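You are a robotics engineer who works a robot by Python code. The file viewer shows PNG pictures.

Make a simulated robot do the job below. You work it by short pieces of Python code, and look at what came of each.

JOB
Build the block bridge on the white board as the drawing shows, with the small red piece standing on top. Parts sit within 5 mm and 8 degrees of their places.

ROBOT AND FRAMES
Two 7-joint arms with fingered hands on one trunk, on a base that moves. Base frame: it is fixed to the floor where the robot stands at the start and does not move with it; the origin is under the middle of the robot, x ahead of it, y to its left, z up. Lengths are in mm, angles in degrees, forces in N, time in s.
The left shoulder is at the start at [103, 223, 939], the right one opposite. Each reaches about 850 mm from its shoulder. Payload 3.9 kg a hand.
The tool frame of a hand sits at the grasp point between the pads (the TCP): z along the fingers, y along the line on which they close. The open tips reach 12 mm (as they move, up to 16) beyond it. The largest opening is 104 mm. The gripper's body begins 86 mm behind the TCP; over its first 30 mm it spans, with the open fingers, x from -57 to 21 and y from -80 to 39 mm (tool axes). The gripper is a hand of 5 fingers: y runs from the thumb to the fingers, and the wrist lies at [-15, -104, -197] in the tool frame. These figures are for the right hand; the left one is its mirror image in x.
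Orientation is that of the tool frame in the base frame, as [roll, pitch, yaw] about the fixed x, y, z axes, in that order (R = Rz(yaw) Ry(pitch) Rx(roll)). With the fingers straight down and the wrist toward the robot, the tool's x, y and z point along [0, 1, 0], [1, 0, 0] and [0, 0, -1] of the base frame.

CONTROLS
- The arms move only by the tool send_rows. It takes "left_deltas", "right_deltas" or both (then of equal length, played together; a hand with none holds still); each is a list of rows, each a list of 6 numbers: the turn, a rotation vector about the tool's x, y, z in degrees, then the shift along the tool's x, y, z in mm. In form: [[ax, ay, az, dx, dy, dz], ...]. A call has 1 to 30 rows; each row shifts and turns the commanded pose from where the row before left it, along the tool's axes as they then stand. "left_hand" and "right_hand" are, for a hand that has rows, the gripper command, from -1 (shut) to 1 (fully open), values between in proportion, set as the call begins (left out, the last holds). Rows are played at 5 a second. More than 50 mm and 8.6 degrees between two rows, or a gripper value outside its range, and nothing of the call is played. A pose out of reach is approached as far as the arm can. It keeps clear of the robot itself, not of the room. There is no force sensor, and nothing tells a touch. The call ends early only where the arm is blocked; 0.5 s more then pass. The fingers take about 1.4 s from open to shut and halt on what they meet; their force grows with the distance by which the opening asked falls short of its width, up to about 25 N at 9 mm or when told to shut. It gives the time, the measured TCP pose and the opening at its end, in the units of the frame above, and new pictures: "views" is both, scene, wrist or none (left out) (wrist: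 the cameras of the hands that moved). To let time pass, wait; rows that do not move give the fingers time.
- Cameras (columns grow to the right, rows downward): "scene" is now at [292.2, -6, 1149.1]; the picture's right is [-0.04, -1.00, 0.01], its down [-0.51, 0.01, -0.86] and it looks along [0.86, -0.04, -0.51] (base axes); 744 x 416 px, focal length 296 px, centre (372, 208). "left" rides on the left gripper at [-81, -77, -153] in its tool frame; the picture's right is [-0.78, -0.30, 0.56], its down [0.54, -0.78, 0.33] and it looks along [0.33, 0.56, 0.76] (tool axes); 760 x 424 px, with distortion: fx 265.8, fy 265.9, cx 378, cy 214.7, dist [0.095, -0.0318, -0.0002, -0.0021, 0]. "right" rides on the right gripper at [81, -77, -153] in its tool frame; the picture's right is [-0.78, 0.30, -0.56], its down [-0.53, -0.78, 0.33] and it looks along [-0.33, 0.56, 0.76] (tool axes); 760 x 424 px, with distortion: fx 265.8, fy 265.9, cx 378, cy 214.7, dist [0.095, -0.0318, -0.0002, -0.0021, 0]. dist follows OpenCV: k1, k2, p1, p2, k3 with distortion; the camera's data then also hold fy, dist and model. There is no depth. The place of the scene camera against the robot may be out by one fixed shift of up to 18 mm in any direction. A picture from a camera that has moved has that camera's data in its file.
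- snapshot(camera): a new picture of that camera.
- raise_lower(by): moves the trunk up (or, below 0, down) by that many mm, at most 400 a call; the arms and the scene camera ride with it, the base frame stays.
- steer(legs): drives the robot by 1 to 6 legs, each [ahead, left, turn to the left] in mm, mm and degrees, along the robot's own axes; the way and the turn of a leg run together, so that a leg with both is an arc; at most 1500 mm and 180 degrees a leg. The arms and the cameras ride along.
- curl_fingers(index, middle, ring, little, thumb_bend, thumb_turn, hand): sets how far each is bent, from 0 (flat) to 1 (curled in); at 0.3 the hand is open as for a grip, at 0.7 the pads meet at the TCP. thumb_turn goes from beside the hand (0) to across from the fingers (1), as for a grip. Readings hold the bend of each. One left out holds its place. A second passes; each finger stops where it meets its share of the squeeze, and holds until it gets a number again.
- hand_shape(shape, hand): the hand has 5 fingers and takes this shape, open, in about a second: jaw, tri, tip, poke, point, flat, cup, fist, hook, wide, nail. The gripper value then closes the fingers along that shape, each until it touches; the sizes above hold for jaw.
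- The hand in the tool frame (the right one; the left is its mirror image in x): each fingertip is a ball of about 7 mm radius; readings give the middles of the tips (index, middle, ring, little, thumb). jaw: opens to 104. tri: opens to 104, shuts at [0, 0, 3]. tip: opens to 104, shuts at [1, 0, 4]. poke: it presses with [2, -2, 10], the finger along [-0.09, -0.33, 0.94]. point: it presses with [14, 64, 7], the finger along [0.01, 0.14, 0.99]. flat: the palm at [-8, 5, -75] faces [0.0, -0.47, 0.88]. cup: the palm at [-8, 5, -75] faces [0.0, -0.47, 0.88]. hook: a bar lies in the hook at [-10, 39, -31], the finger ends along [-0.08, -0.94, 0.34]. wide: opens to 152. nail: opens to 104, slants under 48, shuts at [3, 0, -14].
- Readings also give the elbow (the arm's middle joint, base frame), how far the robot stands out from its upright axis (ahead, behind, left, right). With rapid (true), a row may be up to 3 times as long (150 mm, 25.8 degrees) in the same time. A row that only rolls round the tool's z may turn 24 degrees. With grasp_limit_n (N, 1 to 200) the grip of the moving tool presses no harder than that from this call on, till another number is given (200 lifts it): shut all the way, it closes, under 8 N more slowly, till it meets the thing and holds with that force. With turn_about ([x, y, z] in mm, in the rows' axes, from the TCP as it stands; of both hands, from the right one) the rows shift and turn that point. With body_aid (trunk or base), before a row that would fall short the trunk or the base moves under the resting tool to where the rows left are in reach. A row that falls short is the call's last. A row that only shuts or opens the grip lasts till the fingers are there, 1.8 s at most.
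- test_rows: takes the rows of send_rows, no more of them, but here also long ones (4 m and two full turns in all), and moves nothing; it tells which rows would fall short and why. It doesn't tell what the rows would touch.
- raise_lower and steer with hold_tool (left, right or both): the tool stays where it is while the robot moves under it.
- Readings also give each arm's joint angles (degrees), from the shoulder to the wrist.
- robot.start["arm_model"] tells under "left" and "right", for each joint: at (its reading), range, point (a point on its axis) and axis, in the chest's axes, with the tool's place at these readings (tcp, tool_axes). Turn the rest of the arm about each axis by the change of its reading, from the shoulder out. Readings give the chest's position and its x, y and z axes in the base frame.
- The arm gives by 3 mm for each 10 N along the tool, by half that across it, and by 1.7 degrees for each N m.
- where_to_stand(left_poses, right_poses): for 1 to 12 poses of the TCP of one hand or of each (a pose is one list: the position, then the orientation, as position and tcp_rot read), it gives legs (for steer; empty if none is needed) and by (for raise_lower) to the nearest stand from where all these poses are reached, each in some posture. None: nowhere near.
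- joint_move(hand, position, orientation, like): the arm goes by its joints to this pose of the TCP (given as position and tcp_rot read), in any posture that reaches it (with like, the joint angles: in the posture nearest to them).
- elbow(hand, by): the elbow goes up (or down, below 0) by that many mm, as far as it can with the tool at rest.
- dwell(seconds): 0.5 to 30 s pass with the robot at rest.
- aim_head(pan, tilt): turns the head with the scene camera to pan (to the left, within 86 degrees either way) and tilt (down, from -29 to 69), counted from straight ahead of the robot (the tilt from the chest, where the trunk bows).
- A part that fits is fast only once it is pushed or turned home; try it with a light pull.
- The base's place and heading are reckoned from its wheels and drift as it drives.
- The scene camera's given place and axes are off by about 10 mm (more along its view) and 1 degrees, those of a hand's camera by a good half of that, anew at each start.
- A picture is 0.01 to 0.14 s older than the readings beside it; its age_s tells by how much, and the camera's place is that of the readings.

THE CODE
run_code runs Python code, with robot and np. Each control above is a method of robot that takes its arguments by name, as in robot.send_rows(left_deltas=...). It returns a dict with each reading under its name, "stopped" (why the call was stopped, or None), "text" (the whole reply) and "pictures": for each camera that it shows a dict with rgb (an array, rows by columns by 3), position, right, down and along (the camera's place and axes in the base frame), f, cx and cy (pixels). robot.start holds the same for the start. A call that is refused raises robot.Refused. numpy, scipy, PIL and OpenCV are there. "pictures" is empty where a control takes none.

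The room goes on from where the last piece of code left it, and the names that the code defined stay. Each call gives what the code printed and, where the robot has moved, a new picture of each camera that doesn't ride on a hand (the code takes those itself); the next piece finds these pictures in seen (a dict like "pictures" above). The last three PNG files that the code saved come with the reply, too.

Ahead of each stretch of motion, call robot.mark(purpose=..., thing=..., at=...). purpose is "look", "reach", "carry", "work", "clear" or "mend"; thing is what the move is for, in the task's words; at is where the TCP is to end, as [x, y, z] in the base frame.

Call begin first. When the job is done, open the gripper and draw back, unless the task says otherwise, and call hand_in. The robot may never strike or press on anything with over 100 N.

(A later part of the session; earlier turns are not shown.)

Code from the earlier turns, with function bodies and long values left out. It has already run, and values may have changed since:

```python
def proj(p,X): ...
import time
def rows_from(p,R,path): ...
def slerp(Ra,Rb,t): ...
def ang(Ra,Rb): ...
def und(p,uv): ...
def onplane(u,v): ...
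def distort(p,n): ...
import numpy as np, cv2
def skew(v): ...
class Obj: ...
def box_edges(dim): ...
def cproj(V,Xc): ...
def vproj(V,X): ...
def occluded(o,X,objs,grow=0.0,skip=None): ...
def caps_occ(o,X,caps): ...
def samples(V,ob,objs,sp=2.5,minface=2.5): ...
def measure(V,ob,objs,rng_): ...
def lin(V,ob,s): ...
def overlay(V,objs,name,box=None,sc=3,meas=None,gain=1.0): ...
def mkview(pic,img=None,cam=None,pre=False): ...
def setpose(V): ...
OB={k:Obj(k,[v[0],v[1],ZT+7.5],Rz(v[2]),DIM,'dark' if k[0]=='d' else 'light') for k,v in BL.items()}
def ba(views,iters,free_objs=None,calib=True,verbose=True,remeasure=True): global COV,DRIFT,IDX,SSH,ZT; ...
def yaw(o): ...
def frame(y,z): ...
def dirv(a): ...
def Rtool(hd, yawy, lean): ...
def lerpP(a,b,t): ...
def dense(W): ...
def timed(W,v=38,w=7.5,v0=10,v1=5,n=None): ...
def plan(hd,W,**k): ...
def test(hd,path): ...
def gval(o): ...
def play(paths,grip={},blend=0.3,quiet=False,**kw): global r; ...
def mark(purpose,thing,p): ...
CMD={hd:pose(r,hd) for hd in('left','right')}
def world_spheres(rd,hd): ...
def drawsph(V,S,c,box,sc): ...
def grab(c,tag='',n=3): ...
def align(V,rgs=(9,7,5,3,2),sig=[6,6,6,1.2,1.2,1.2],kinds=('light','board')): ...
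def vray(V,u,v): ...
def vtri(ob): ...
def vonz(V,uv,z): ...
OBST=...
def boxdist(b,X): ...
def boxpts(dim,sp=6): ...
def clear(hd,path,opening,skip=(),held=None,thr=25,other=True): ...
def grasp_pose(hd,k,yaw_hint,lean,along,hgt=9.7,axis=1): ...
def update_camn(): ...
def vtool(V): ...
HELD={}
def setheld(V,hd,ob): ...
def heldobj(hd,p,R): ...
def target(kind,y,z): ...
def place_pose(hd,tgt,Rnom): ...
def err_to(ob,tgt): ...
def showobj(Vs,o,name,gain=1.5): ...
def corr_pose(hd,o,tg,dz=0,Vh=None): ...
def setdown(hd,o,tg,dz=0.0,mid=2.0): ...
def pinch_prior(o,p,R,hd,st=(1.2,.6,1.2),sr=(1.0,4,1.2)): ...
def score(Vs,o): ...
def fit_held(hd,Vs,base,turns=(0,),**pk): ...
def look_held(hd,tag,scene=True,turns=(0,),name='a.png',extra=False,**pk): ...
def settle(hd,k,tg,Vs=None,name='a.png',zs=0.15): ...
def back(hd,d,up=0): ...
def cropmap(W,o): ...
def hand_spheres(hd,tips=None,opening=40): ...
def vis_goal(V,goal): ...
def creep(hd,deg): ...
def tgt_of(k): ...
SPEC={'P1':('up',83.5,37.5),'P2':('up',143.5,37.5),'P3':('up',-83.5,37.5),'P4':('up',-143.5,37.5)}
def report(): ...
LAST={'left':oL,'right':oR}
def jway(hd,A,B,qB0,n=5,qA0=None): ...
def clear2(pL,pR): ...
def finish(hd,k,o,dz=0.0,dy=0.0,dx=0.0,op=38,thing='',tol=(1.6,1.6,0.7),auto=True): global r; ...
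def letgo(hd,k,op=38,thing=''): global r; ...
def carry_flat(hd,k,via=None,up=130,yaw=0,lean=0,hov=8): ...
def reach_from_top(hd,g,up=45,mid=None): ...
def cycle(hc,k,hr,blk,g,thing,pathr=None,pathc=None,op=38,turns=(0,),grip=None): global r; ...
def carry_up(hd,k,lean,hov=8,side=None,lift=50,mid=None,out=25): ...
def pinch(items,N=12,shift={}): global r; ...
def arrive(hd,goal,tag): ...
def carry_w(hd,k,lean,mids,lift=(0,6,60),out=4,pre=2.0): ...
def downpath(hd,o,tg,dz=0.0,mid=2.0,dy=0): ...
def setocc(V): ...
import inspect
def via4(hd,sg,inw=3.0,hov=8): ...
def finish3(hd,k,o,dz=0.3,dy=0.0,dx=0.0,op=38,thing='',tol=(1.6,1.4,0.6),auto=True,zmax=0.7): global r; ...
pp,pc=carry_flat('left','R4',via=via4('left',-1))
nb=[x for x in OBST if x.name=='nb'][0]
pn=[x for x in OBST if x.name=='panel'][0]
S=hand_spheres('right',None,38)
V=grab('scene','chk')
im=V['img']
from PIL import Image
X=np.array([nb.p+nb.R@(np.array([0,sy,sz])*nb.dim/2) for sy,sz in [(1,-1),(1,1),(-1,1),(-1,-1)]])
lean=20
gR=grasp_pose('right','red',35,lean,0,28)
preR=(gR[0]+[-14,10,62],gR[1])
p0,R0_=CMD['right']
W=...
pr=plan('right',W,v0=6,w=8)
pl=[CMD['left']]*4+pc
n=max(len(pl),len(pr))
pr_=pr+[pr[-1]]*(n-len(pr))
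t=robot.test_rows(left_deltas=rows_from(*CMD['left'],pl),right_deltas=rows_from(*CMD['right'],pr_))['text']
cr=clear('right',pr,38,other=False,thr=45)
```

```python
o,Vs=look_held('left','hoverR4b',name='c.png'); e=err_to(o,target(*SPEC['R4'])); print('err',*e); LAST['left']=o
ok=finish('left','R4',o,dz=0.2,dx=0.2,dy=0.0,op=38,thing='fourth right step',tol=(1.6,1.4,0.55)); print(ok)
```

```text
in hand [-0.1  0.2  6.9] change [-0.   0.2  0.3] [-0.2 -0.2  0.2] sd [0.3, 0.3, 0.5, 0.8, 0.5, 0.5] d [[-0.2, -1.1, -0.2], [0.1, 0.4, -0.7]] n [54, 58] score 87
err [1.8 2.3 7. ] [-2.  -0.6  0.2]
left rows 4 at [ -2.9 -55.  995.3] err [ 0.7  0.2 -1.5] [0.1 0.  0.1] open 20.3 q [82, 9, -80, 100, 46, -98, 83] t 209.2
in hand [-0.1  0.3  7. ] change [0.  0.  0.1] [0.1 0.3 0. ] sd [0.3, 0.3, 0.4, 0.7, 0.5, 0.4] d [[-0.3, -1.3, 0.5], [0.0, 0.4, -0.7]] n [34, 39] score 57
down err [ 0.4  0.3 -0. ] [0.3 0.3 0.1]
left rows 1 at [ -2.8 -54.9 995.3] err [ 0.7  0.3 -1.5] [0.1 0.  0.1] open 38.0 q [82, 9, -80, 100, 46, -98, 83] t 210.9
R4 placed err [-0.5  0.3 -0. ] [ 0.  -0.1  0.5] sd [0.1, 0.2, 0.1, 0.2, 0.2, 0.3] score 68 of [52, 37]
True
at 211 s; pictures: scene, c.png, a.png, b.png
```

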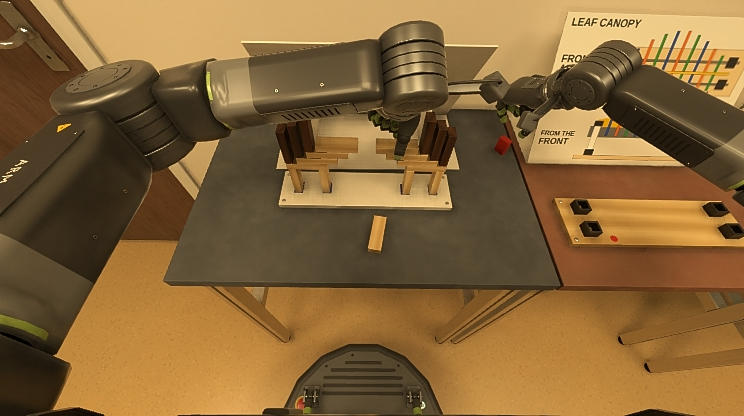

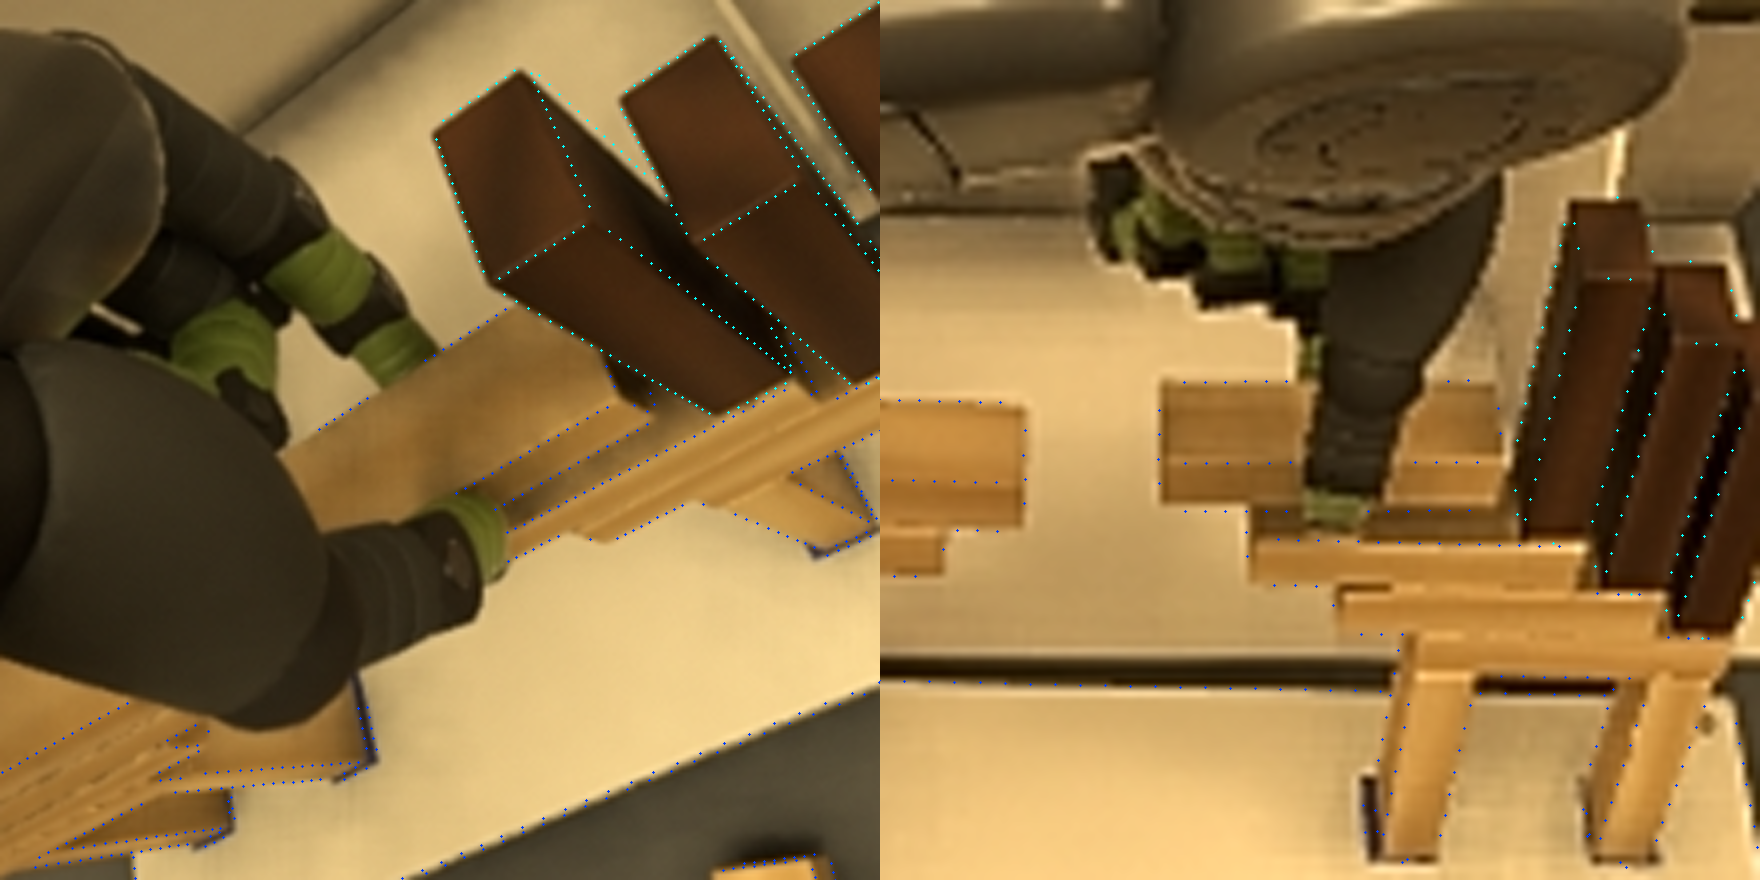

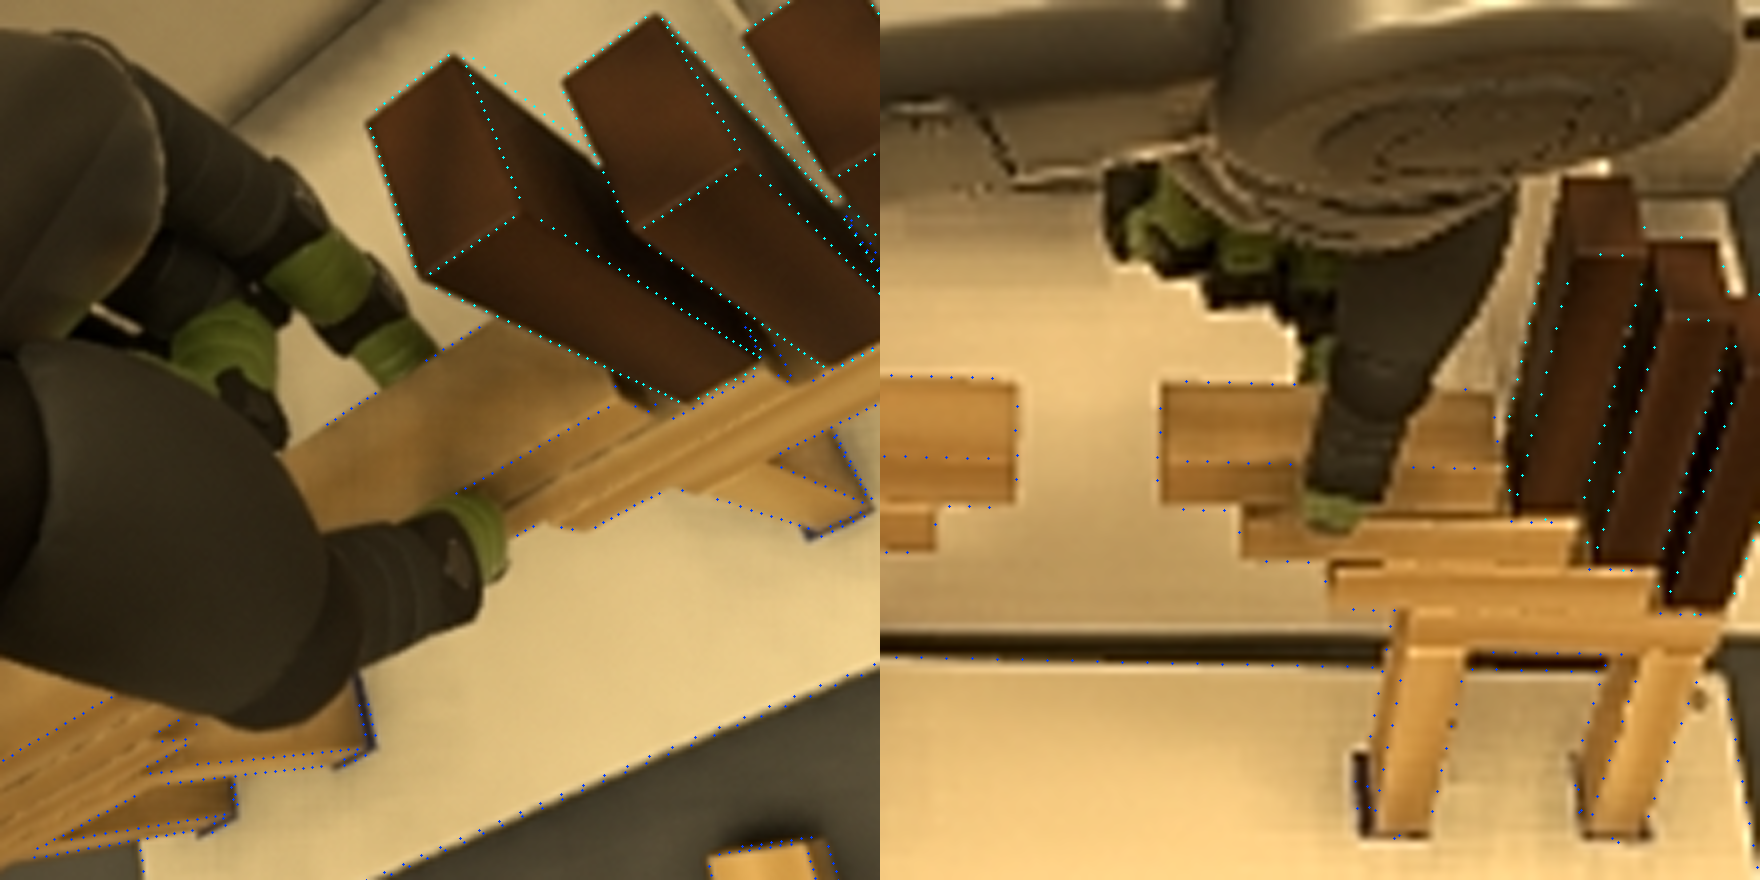

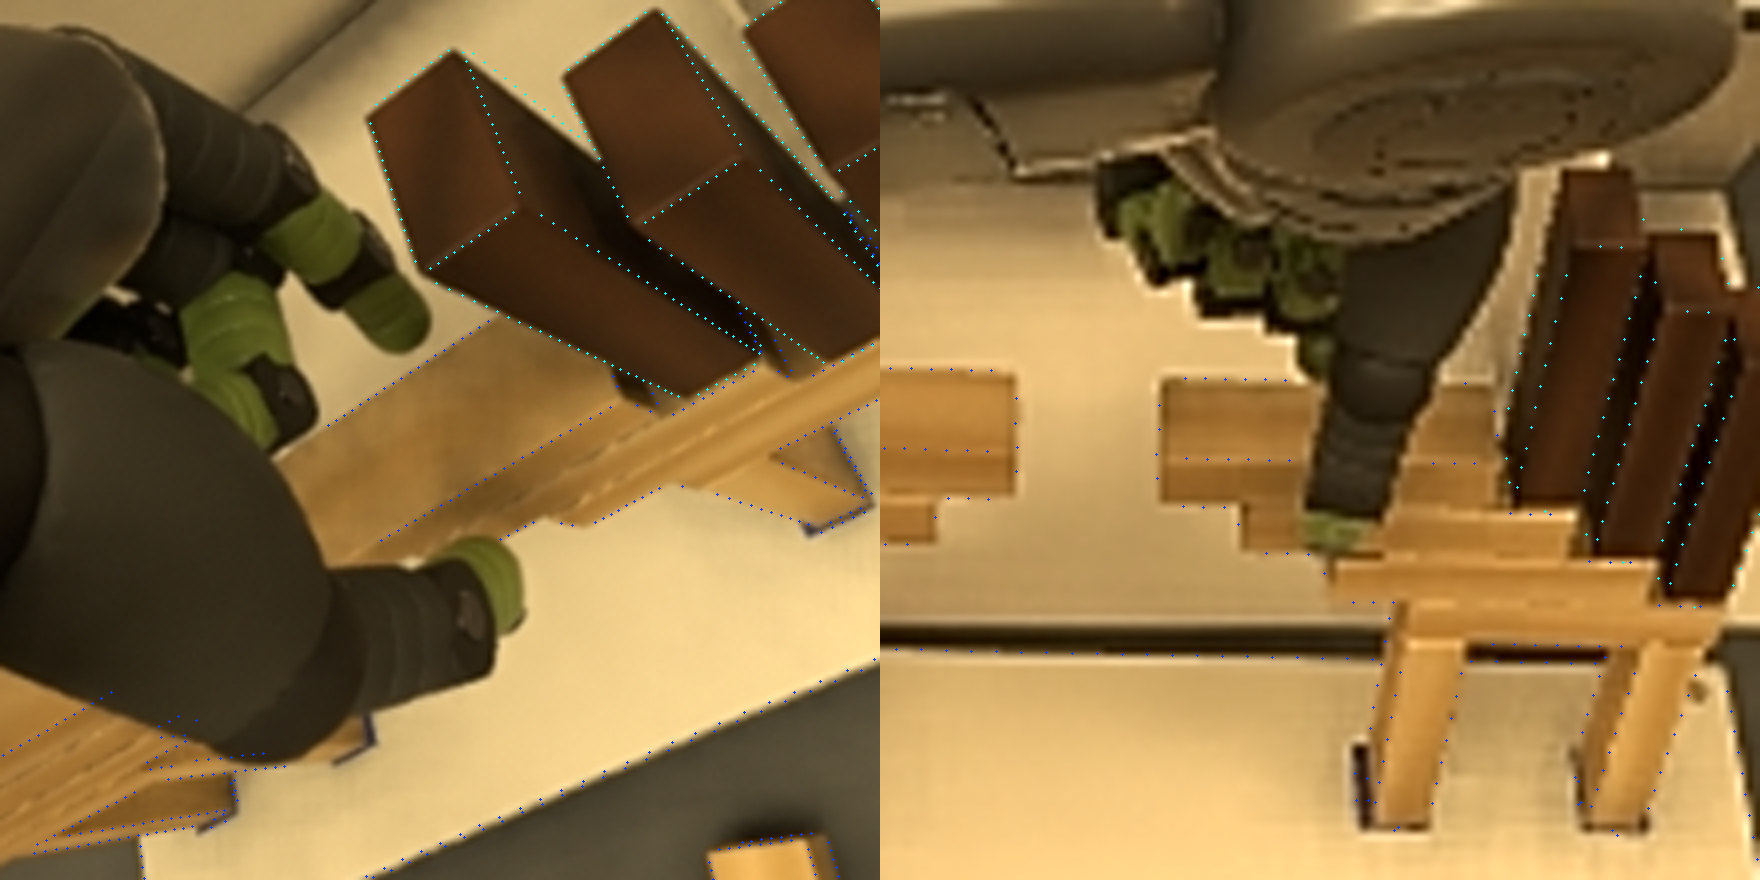

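```python
red=OB['red']; Vs=[grab('right','prered'),grab('scene','prered')]
for W_ in Vs: align(W_,(3,2,1.5),sig=[1.5,1.5,1.5,.3,.3,.3])
p_old=red.p.copy(); ba(Vs,[4,3,2,1.5],free_objs=[red],calib=False,verbose=False); print(red.p,red.p-p_old,np.degrees(np.arctan2(red.R[1,1],red.R[0,1])),red.sd,[W_['d'][:3] for W_ in Vs],score(Vs,red))
showobj(Vs,red,'a.png',1.4)
Image.fromarray(Vs[0]['img'].astype('uint8')).save('b.png')
for lean in (0,8,15):
    gG=grasp_pose('left','G',-99,lean,0,10.7); p0,R0_=CMD['left']
    W=[(p0+[0,4,42],R0_),(np.array([-85,-35,1035.]),Rtool('left',-25,lean*.3)),(np.array([-135,-25,960.]),Rtool('left',-75,lean*.8)),(gG[0]+[-8,0,42],gG[1]),gG]
    pl=plan('left',W,v0=6,w=8); print(lean,len(pl),test('left',pl),clear('left',pl,38,other=False,thr=45))
```

```text
[ 130.5 -328.3  869.1] [ 0.2  0.  -0. ] 34.052866951764784 [0.5 0.4 0.  0.  0.  1.4] [array([ 0.5, -0.8,  0.3]), array([ 0.1,  0.3, -0.6])] 59.60911960642121
0 20 every row is in reach {'R2': (30.4, 'row0.0', 's24'), 'R3': (16.5, 'row0.0', 's11'), 'WR3': (27.3, 'row0.0', 's1'), 'R4': (6.9, 'row0.0', 's11'), 'G': (6.3, 'row18.3', 's24'), 'WL3': (16.4, 'row19.0', 's54'), 'L4': (31.6, 'row19.0', 's53'), 'table': (3.7, 'row19.0', 's24'), 'WL2': (26.8, 'row19.0', 's54'), 'L3': (35.7, 'row19.0', 's52'), 'L2': (41.5, 'row19.0', 's52'), 'board': (40.5, 'row19.0', 's41'), 'WL1': (44.5, 'row19.0', 's54')}
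8 20 every row is in reach {'R2': (30.4, 'row0.0', 's24'), 'R3': (16.5, 'row0.0', 's11'), 'WR3': (27.3, 'row0.0', 's1'), 'R4': (6.9, 'row0.0', 's11'), 'G': (6.3, 'row18.3', 's24'), 'table': (3.7, 'row19.0', 's24'), 'WL3': (42.3, 'row19.0', 's54')}
15 20 every row is in reach {'R2': (30.5, 'row0.0', 's24'), 'R3': (16.5, 'row0.0', 's11'), 'WR3': (27.3, 'row0.0', 's1'), 'R4': (6.9, 'row0.0', 's11'), 'G': (6.3, 'row18.3', 's24'), 'table': (3.7, 'row19.0', 's24')}
at 211 s; pictures: scene, a.png, b.png
```

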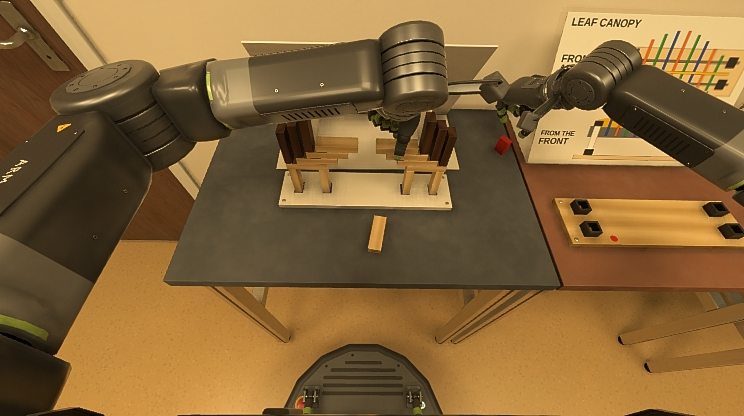

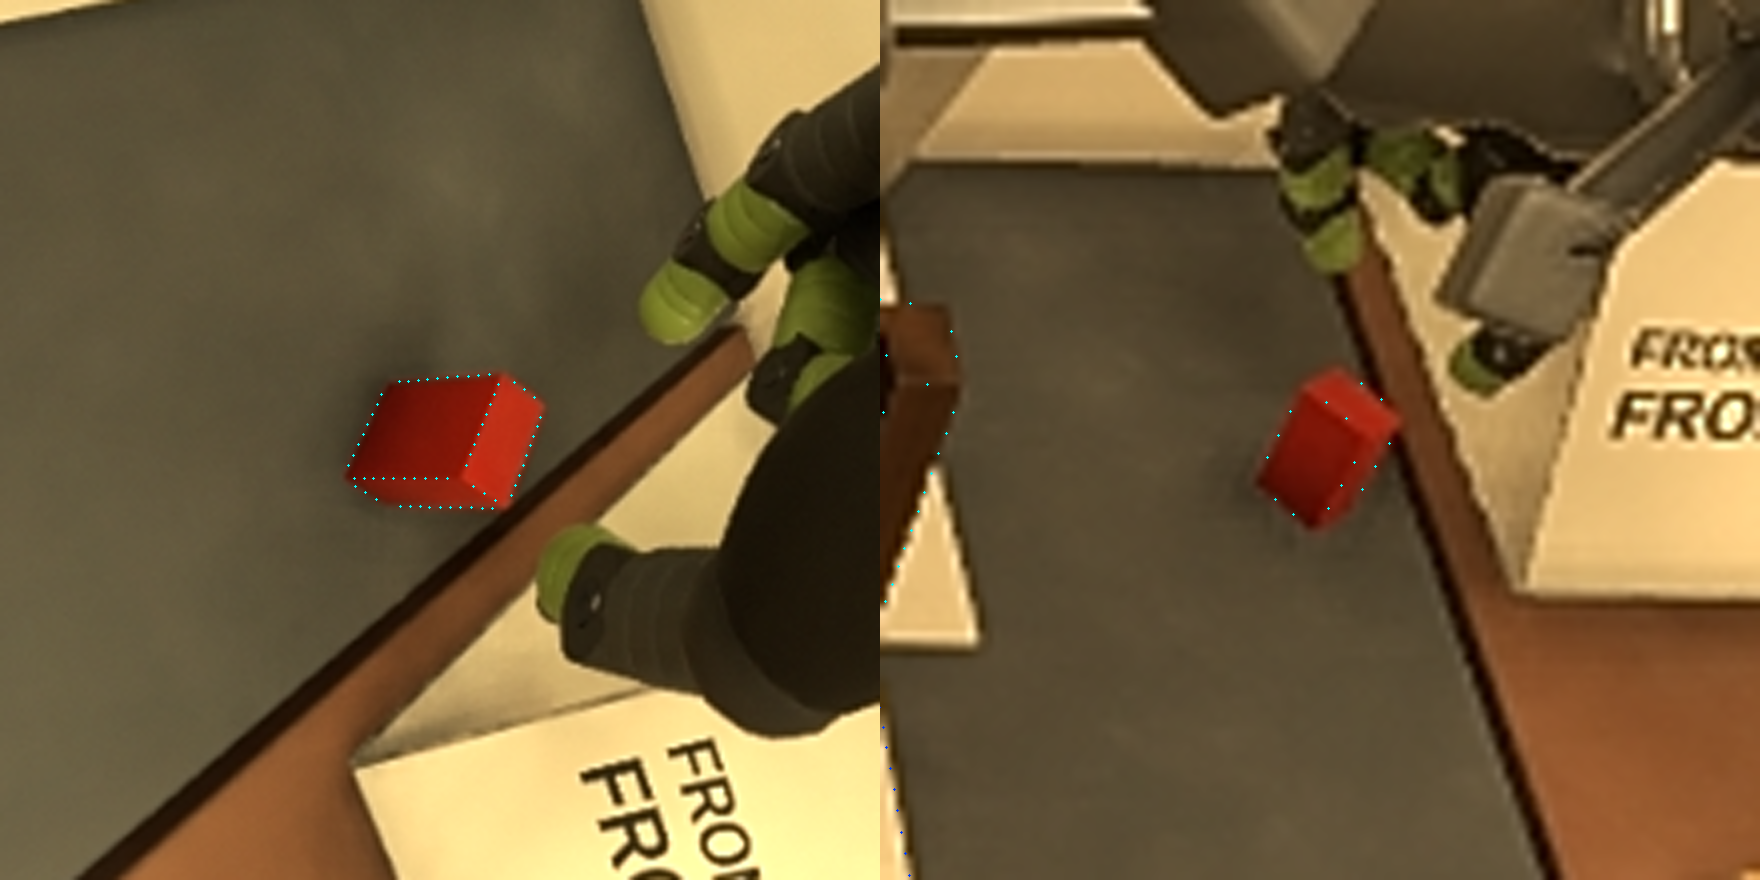

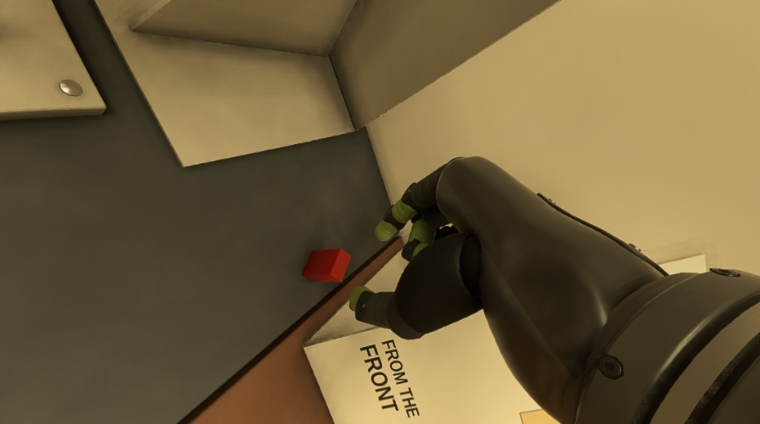

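```python
lean=10; gG=grasp_pose('left','G',-99,lean,0,10.7); p0,R0_=CMD['left']
W=[(p0+[0,4,42],R0_),(np.array([-85,-35,1035.]),Rtool('left',-25,lean*.3)),(np.array([-135,-25,960.]),Rtool('left',-75,lean*.8)),(gG[0]+[-8,0,42],gG[1]),gG]
pl=plan('left',W,v0=6,w=8)
gR=grasp_pose('right','red',35,20,0,28.5)
pr=plan('right',[(gR[0]-gR[1][:,2]*28,gR[1]),gR],v0=6,w=8)
tl,tr=test('left',pl),test('right',pr); cl,cr=clear('left',pl,38,other=False,thr=45),clear('right',pr,38,other=False,thr=45); c2=clear2(pl,pr)
print(len(pl),tl,cl); print(len(pr),tr,cr); print(c2)
if 'every' in tl and 'every' in tr and c2[0]>50 and cr['red'][0]>4.5:
    mark('reach','key block',gG[0]); r=play({'left':pl,'right':pr}); time.sleep(0.5)
    VL,eL=arrive('left',gG,'preG'); VR,eR=arrive('right',gR,'prered2')
    showobj([VL],OB['G'],'a.png',1.2); showobj([VR],OB['red'],'b.png',1.4)
```

```text
20 every row is in reach {'R2': (30.5, 'row0.0', 's24'), 'R3': (16.5, 'row0.0', 's11'), 'WR3': (27.3, 'row0.0', 's1'), 'R4': (6.9, 'row0.0', 's11'), 'G': (6.3, 'row18.3', 's24'), 'table': (3.7, 'row19.0', 's24')}
6 every row is in reach {'red': (6.4, 'row5.0', 's24'), 'nb': (25.6, 'row5.0', 's41'), 'table': (21.5, 'row5.0', 's24')}
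(104, 0)
left rows 20 at [-110.4  -25.7  863. ] err [ 1.1  0.2 -0.1] [ 0.3 -0.1 -0. ] open 37.8 q [71, 31, -92, 111, 74, -47, -25] t 215.3
right rows 6 at [ 129.9 -325.2  880.8] err [-0.4  1.9  0. ] [ 0.3 -0.  -0.3] open 37.1 q [66, 52, -75, 84, 56, -45, -1] t 215.3
left vis err world [ 0.1 -0.6 -0.4] tool [0.1 0.6 0.4] ang 0.6 n 391 d [-0.6 -2.1  0.5]
right vis err world [ 0.1  0.5 -0.1] tool [ 0.3  0.4 -0. ] ang 0.3 n 94 d [-0.2 -0.2 -0.5]
at 215 s; pictures: scene, a.png, b.png
```

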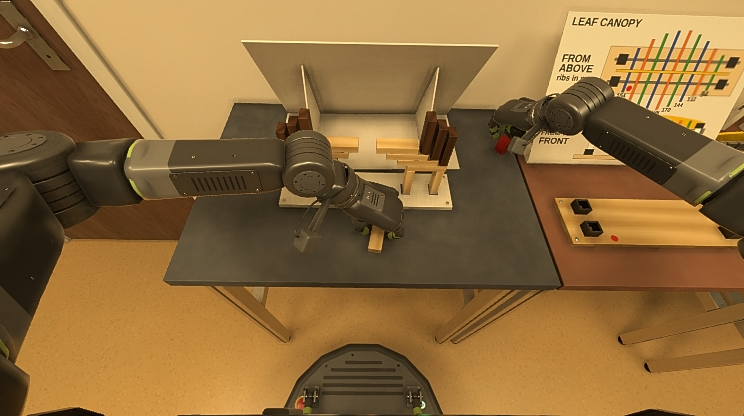

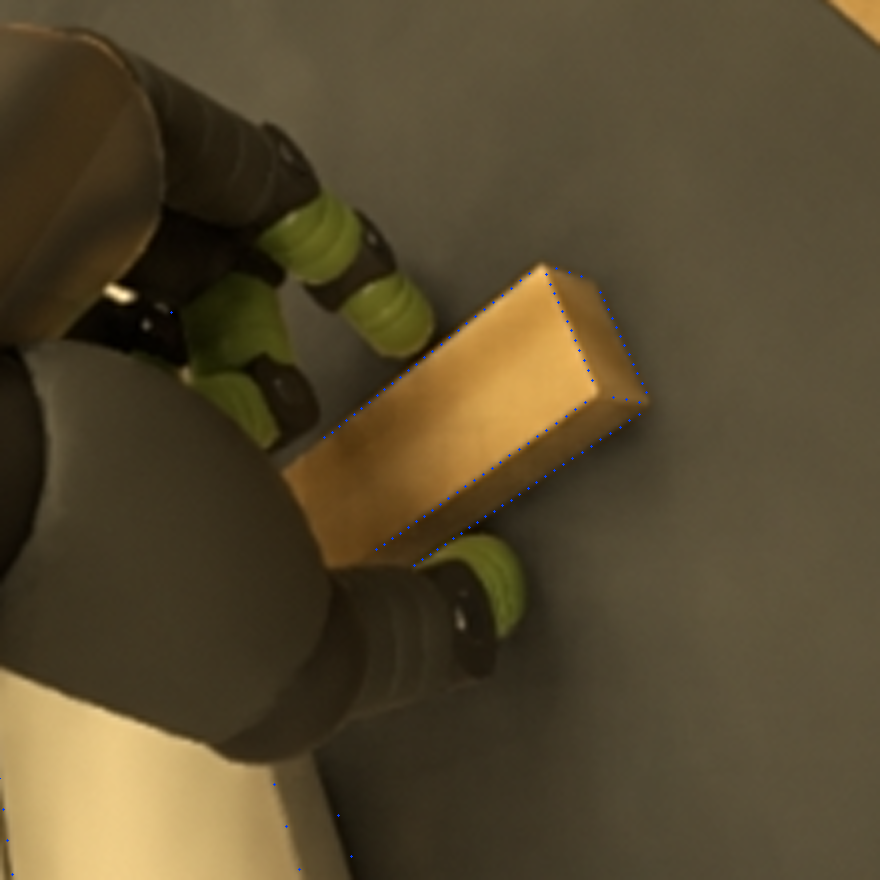

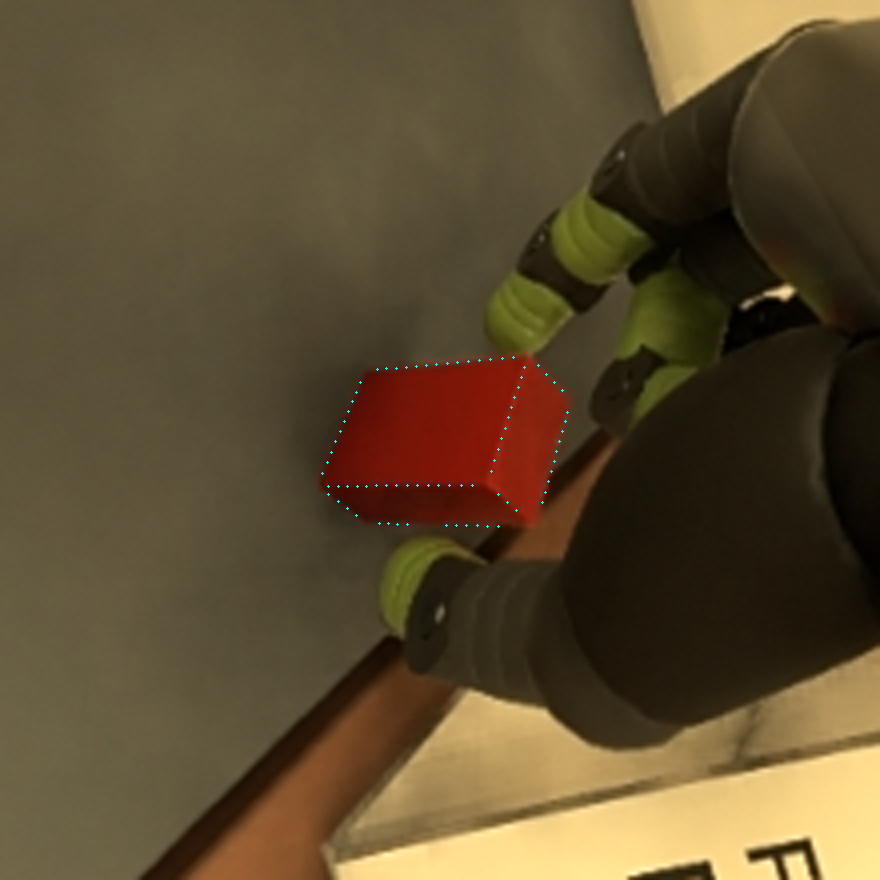

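```python
mark('reach','key block and red piece',gG[0])
pinch({'left':('G',VL),'right':('red',VR)},N=12,shift={'left':-eL*0.6,'right':-eR*0.6})
lean=10
def viak(pp):
    p0,R0_=CMD['left']
    return [(p0+[-6,0,50],R0_),(np.array([-118,-15,pp[0][2]+5]),slerp(R0_,pp[1],.5)),(pp[0]+[-35,0,45],slerp(R0_,pp[1],.93)),(pp[0]+[-2,0,26],pp[1]),(pp[0]+[0,0,8],pp[1])]
pp,pc=carry_flat('left','key',via=viak,lean=lean)
print(len(pc),test('left',pc),clear('left',pc,22,held=HELD['left'],other=False,thr=45)); print(pp[0],ang(pp[1],Rtool('left',0,lean)))
p0,R0_=CMD['right']; waitR=(np.array([-85,-225,1015.]),Rtool('right',28,20))
pr=plan('right',[(p0+[-5,5,45],R0_),(np.array([40,-290,975.]),Rtool('right',31,20)),waitR],v0=6,w=8)
print(len(pr),test('right',pr),clear('right',pr,22,held=HELD['right'],other=False,thr=60),clear2(pc,pr))
```

```text
left rows 3 at [-110.3  -25.6  862.9] err [ 0.9 -0.2 -0.4] [ 0.2 -0.1 -0. ] open 20.8 q [71, 31, -92, 111, 74, -47, -25] t 218.2
right rows 3 at [ 129.6 -325.3  880.3] err [-0.5  1.5 -0.5] [ 0.2 -0.  -0.2] open 20.8 q [66, 52, -75, 84, 56, -45, -1] t 218.2
in hand [-0.1 -0.3  7. ] change [0.5 0.3 0.7] [-0.4  1.  -0.1] sd [0.4, 0.5, 0.7, 0.5, 0.6, 0.4] d [[-0.4, -0.9, -0.5]] n [80] score 72
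in hand [ 2.7 -0.8 10. ] change [-0.1 -0.1 -1.3] [ 0.1  0.3 -1.5] sd [0.7, 0.5, 0.7, 0.5, 0.8, 0.8] d [[0.5, -0.0, 0.3]] n [63] score 51
19 every row is in reach {'held-board': (24.5, 'row0.0'), 'table': (14.8, 'row0.0', 's24'), 'held-table': (11.1, 'row0.0'), 'held-L4': (8.0, 'row18.0'), 'R4': (17.3, 'row18.0', 's24'), 'held-R4': (8.0, 'row18.0'), 'L4': (18.4, 'row18.0', 's24'), 'held-L3': (23.1, 'row18.0'), 'held-R3': (23.0, 'row18.0'), 'L3': (41.8, 'row18.0', 's24'), 'R3': (41.1, 'row18.0', 's24'), 'held-L2': (42.0, 'row18.0'), 'held-R2': (42.5, 'row18.0')}
[  -2.3   -2.8 1010.6] 1.4446878159703693
13 every row is in reach {'nb': (26.1, 'row0.0', 's41'), 'held-nb': (44.4, 'row0.0'), 'table': (29.7, 'row0.0', 's24'), 'held-table': (10.6, 'row0.0'), 'WR1': (44.4, 'row9.7', 's5')} (36, 12)
at 218 s; pictures: scene, a.png, b.png
```

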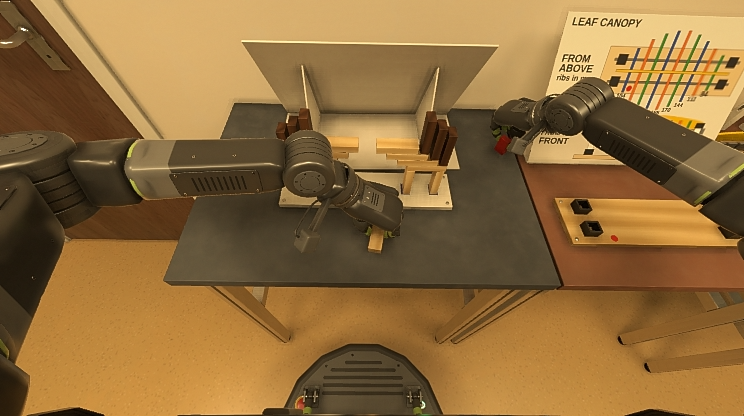

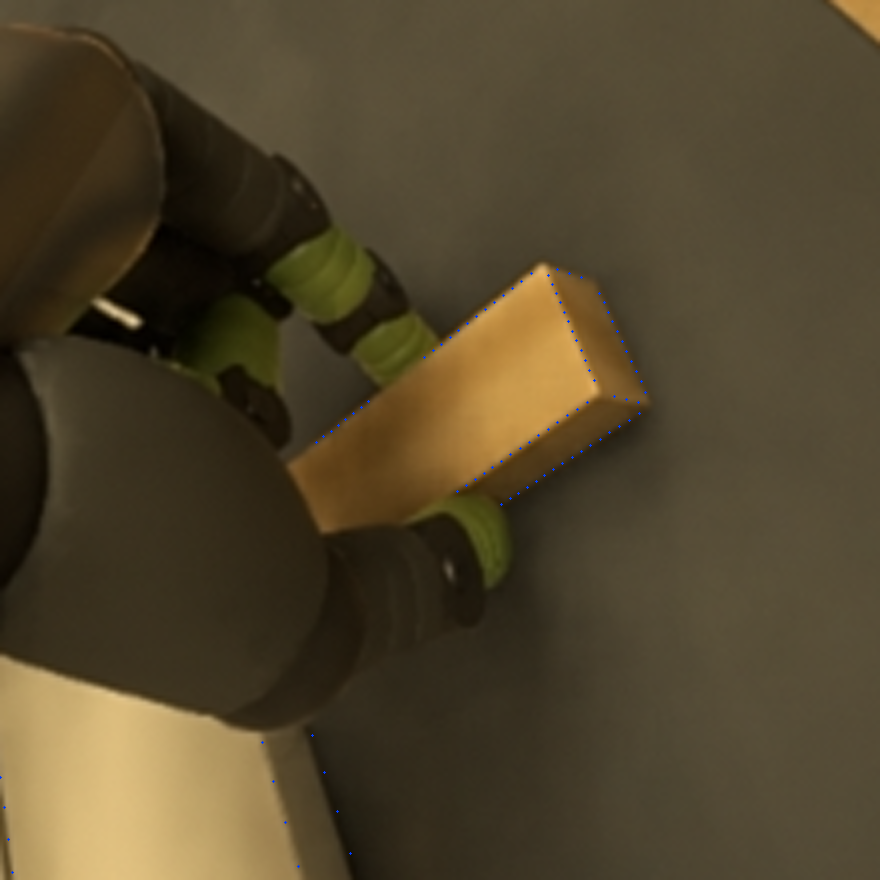

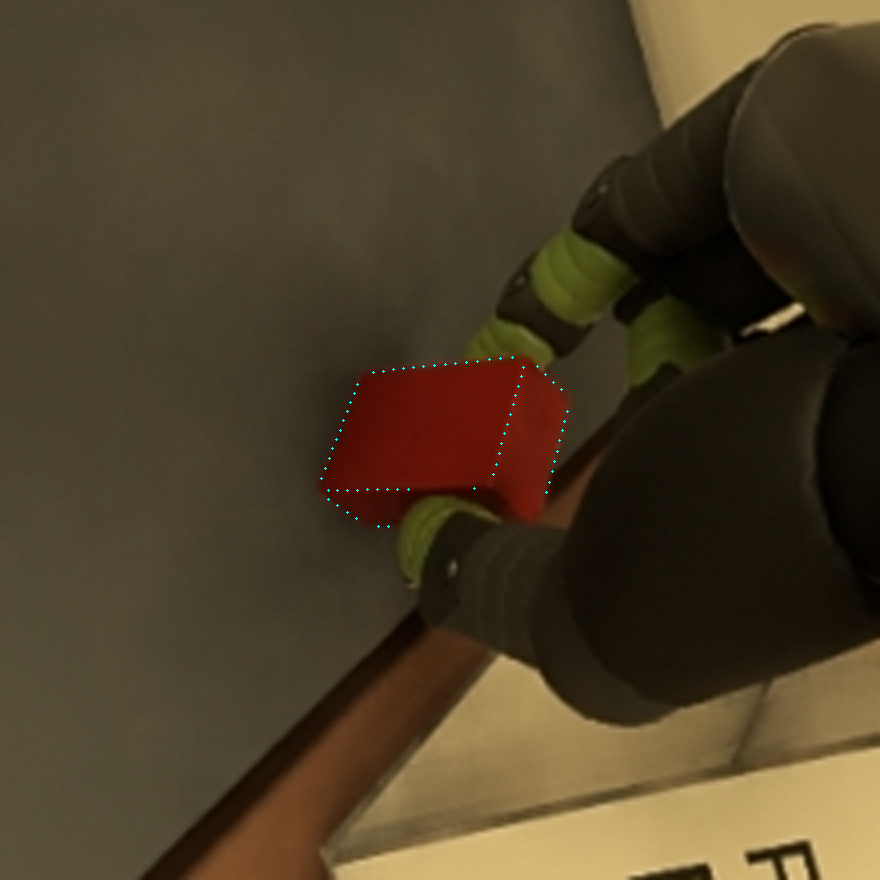

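```python
p0,R0_=CMD['right']; waitR=(np.array([-70,-275,1000.]),Rtool('right',30,20))
pr=plan('right',[(p0+[-5,5,45],R0_),(np.array([45,-300,970.]),Rtool('right',32,20)),waitR],v0=6,w=8)
n=max(len(pc),len(pr)); pr_=pr+[pr[-1]]*(n-len(pr))
t=robot.test_rows(left_deltas=rows_from(*CMD['left'],pc),right_deltas=rows_from(*CMD['right'],pr_))['text']; c2=clear2(pc,pr)
print(t.split('\n')[0],clear('right',pr,22,held=HELD['right'],other=False,thr=60),c2)
if 'short' not in t and c2[0]>55:
    mark('carry','key block onto the two fourth steps',pp[0]); r=play({'left':pc,'right':pr}); time.sleep(0.5)
    o,Vs=look_held('left','hoverkey',name='c.png',extra=True); e=err_to(o,target(*SPEC['key'])); print('err',*e); LAST['left']=o
    showobj([Vs[2]],o,'b.png',1.15)
```

```text
every row is in reach {'nb': (26.0, 'row0.0', 's41'), 'held-nb': (44.4, 'row0.0'), 'table': (28.9, 'row0.0', 's24'), 'held-table': (9.8, 'row0.0')} (83, 12)
left rows 19 at [  -2.    -3.8 1017.2] err [ 0.2 -0.9 -1.4] [ 0.1  0.2 -0. ] open 21.9 q [90, 14, -85, 103, 53, -100, 80] t 222.4
right rows 13 at [ -69.3 -274.2  999.6] err [ 0.7  0.8 -0.4] [ 0.1 -0.  -0.1] open 19.7 q [72, 74, -70, 137, 52, -73, 29] t 222.4
in hand [-0.6 -0.3  5.8] change [-0.5  0.1 -1.2] [ 0.5 -0.1 -0.5] sd [0.3, 0.3, 0.4, 0.6, 0.6, 0.4] d [[-0.2, -1.2, -1.0], [0.0, 0.4, -0.6], [-0.9, 1.0, -2.2]] n [78, 55, 0] score 91
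err [ 0.9 -1.2  6.7] [0.1 0.7 0.5]
at 222 s; pictures: scene, c.png, b.png
```

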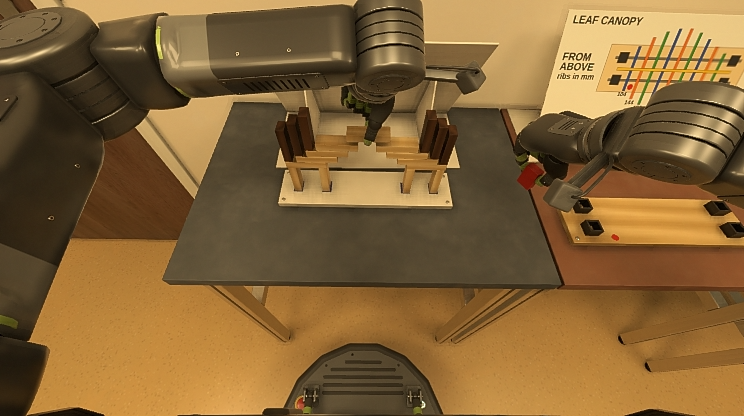

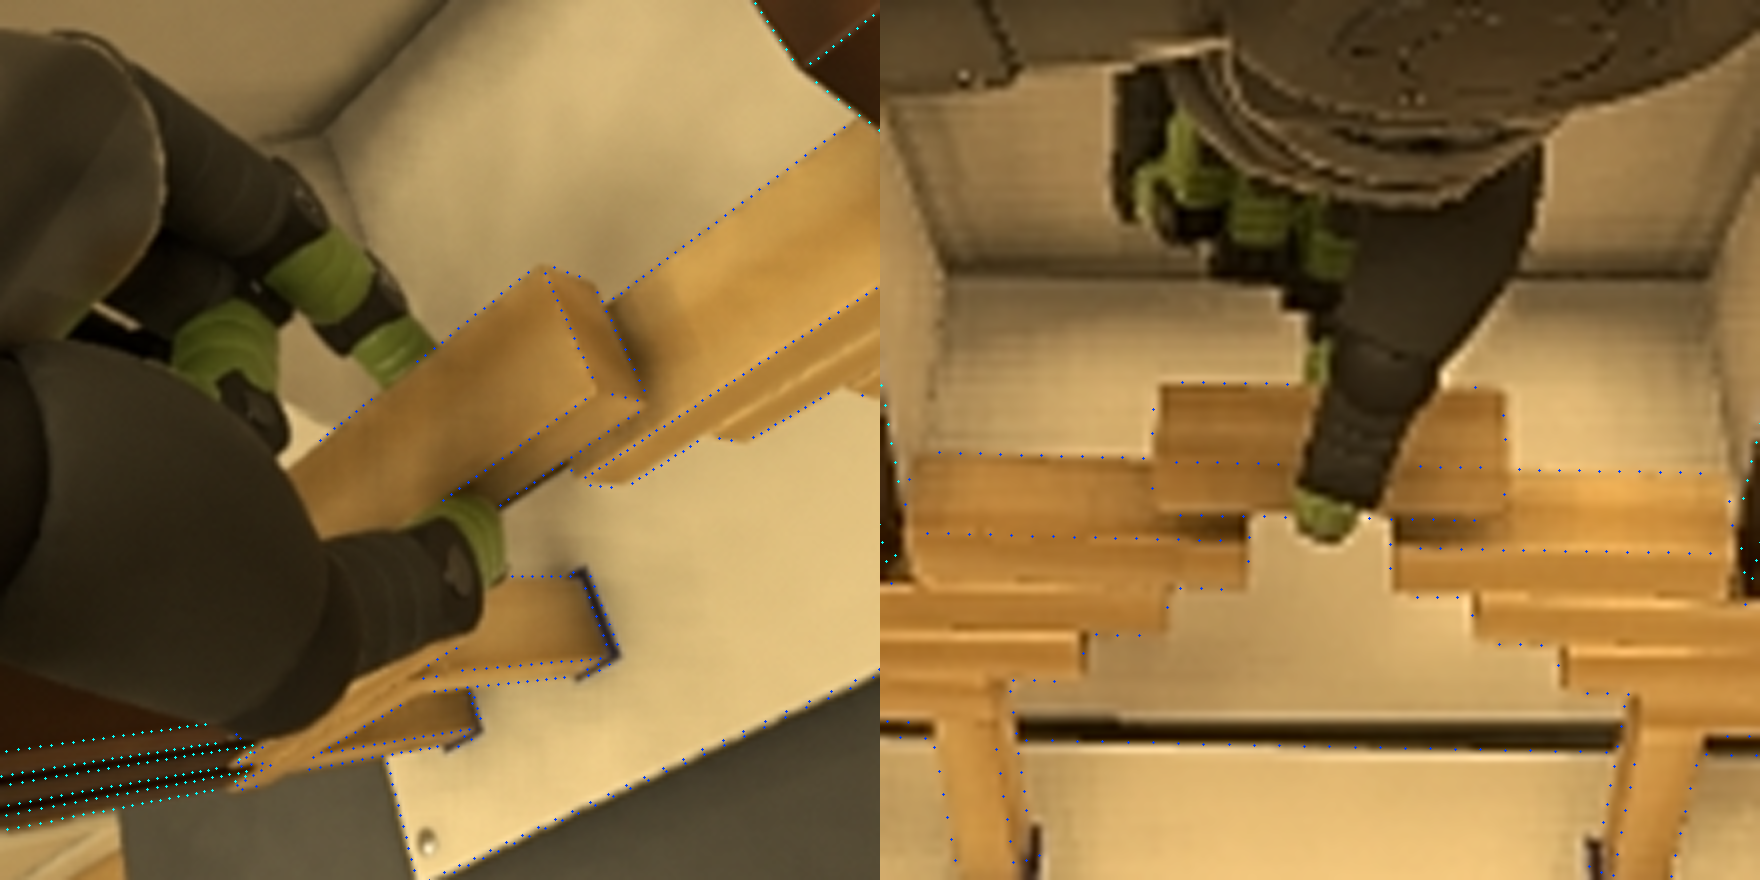

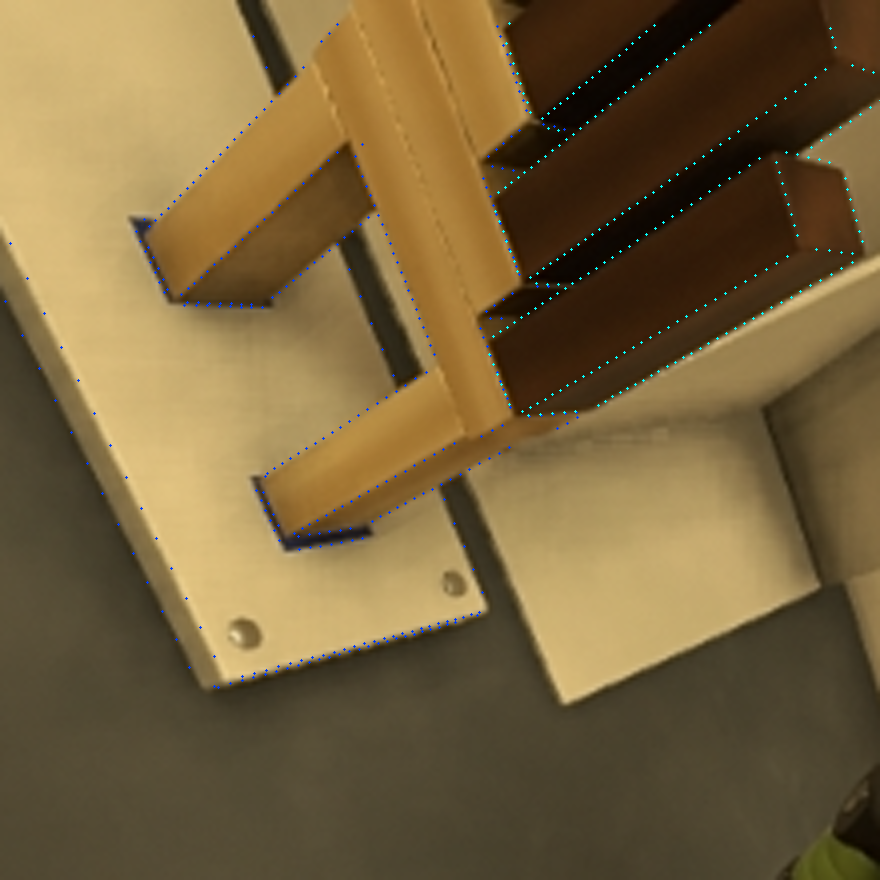

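```python
o,Vs=look_held('left','hoverkeyb',name='c.png'); e=err_to(o,target(*SPEC['key'])); print('err',*e); LAST['left']=o
ok=finish('left','key',o,dz=0.3,dx=0.4,dy=0.0,op=38,thing='key block',tol=(1.6,1.4,0.5)); print(ok)
```

```text
in hand [-0.6 -0.5  5.5] change [-0.  -0.2 -0.3] [ 0.4  0.2 -0.1] sd [0.3, 0.3, 0.4, 0.6, 0.6, 0.4] d [[-0.2, -1.1, -1.0], [0.0, 0.3, -0.6]] n [78, 55] score 90
err [ 0.7 -1.3  7. ] [0.3 1.1 0.7]
left rows 4 at [  -3.1   -1.8 1009.8] err [-0.5 -0.  -1.7] [-0.1  0.2  0.3] open 21.9 q [90, 15, -86, 104, 52, -99, 81] t 223.4
in hand [-1.  -0.7  5.3] change [-0.3 -0.2 -0.2] [ 0.4 -0.3  0.1] sd [0.3, 0.3, 0.4, 0.6, 0.5, 0.4] d [[-0.3, -2.2, -0.8], [0.1, 0.2, -0.5]] n [63, 35] score 74
down err [-0.7 -0.4  1. ] [-0.4  0.6  0.2]
False
at 223 s; pictures: scene, c.png, a.png
```

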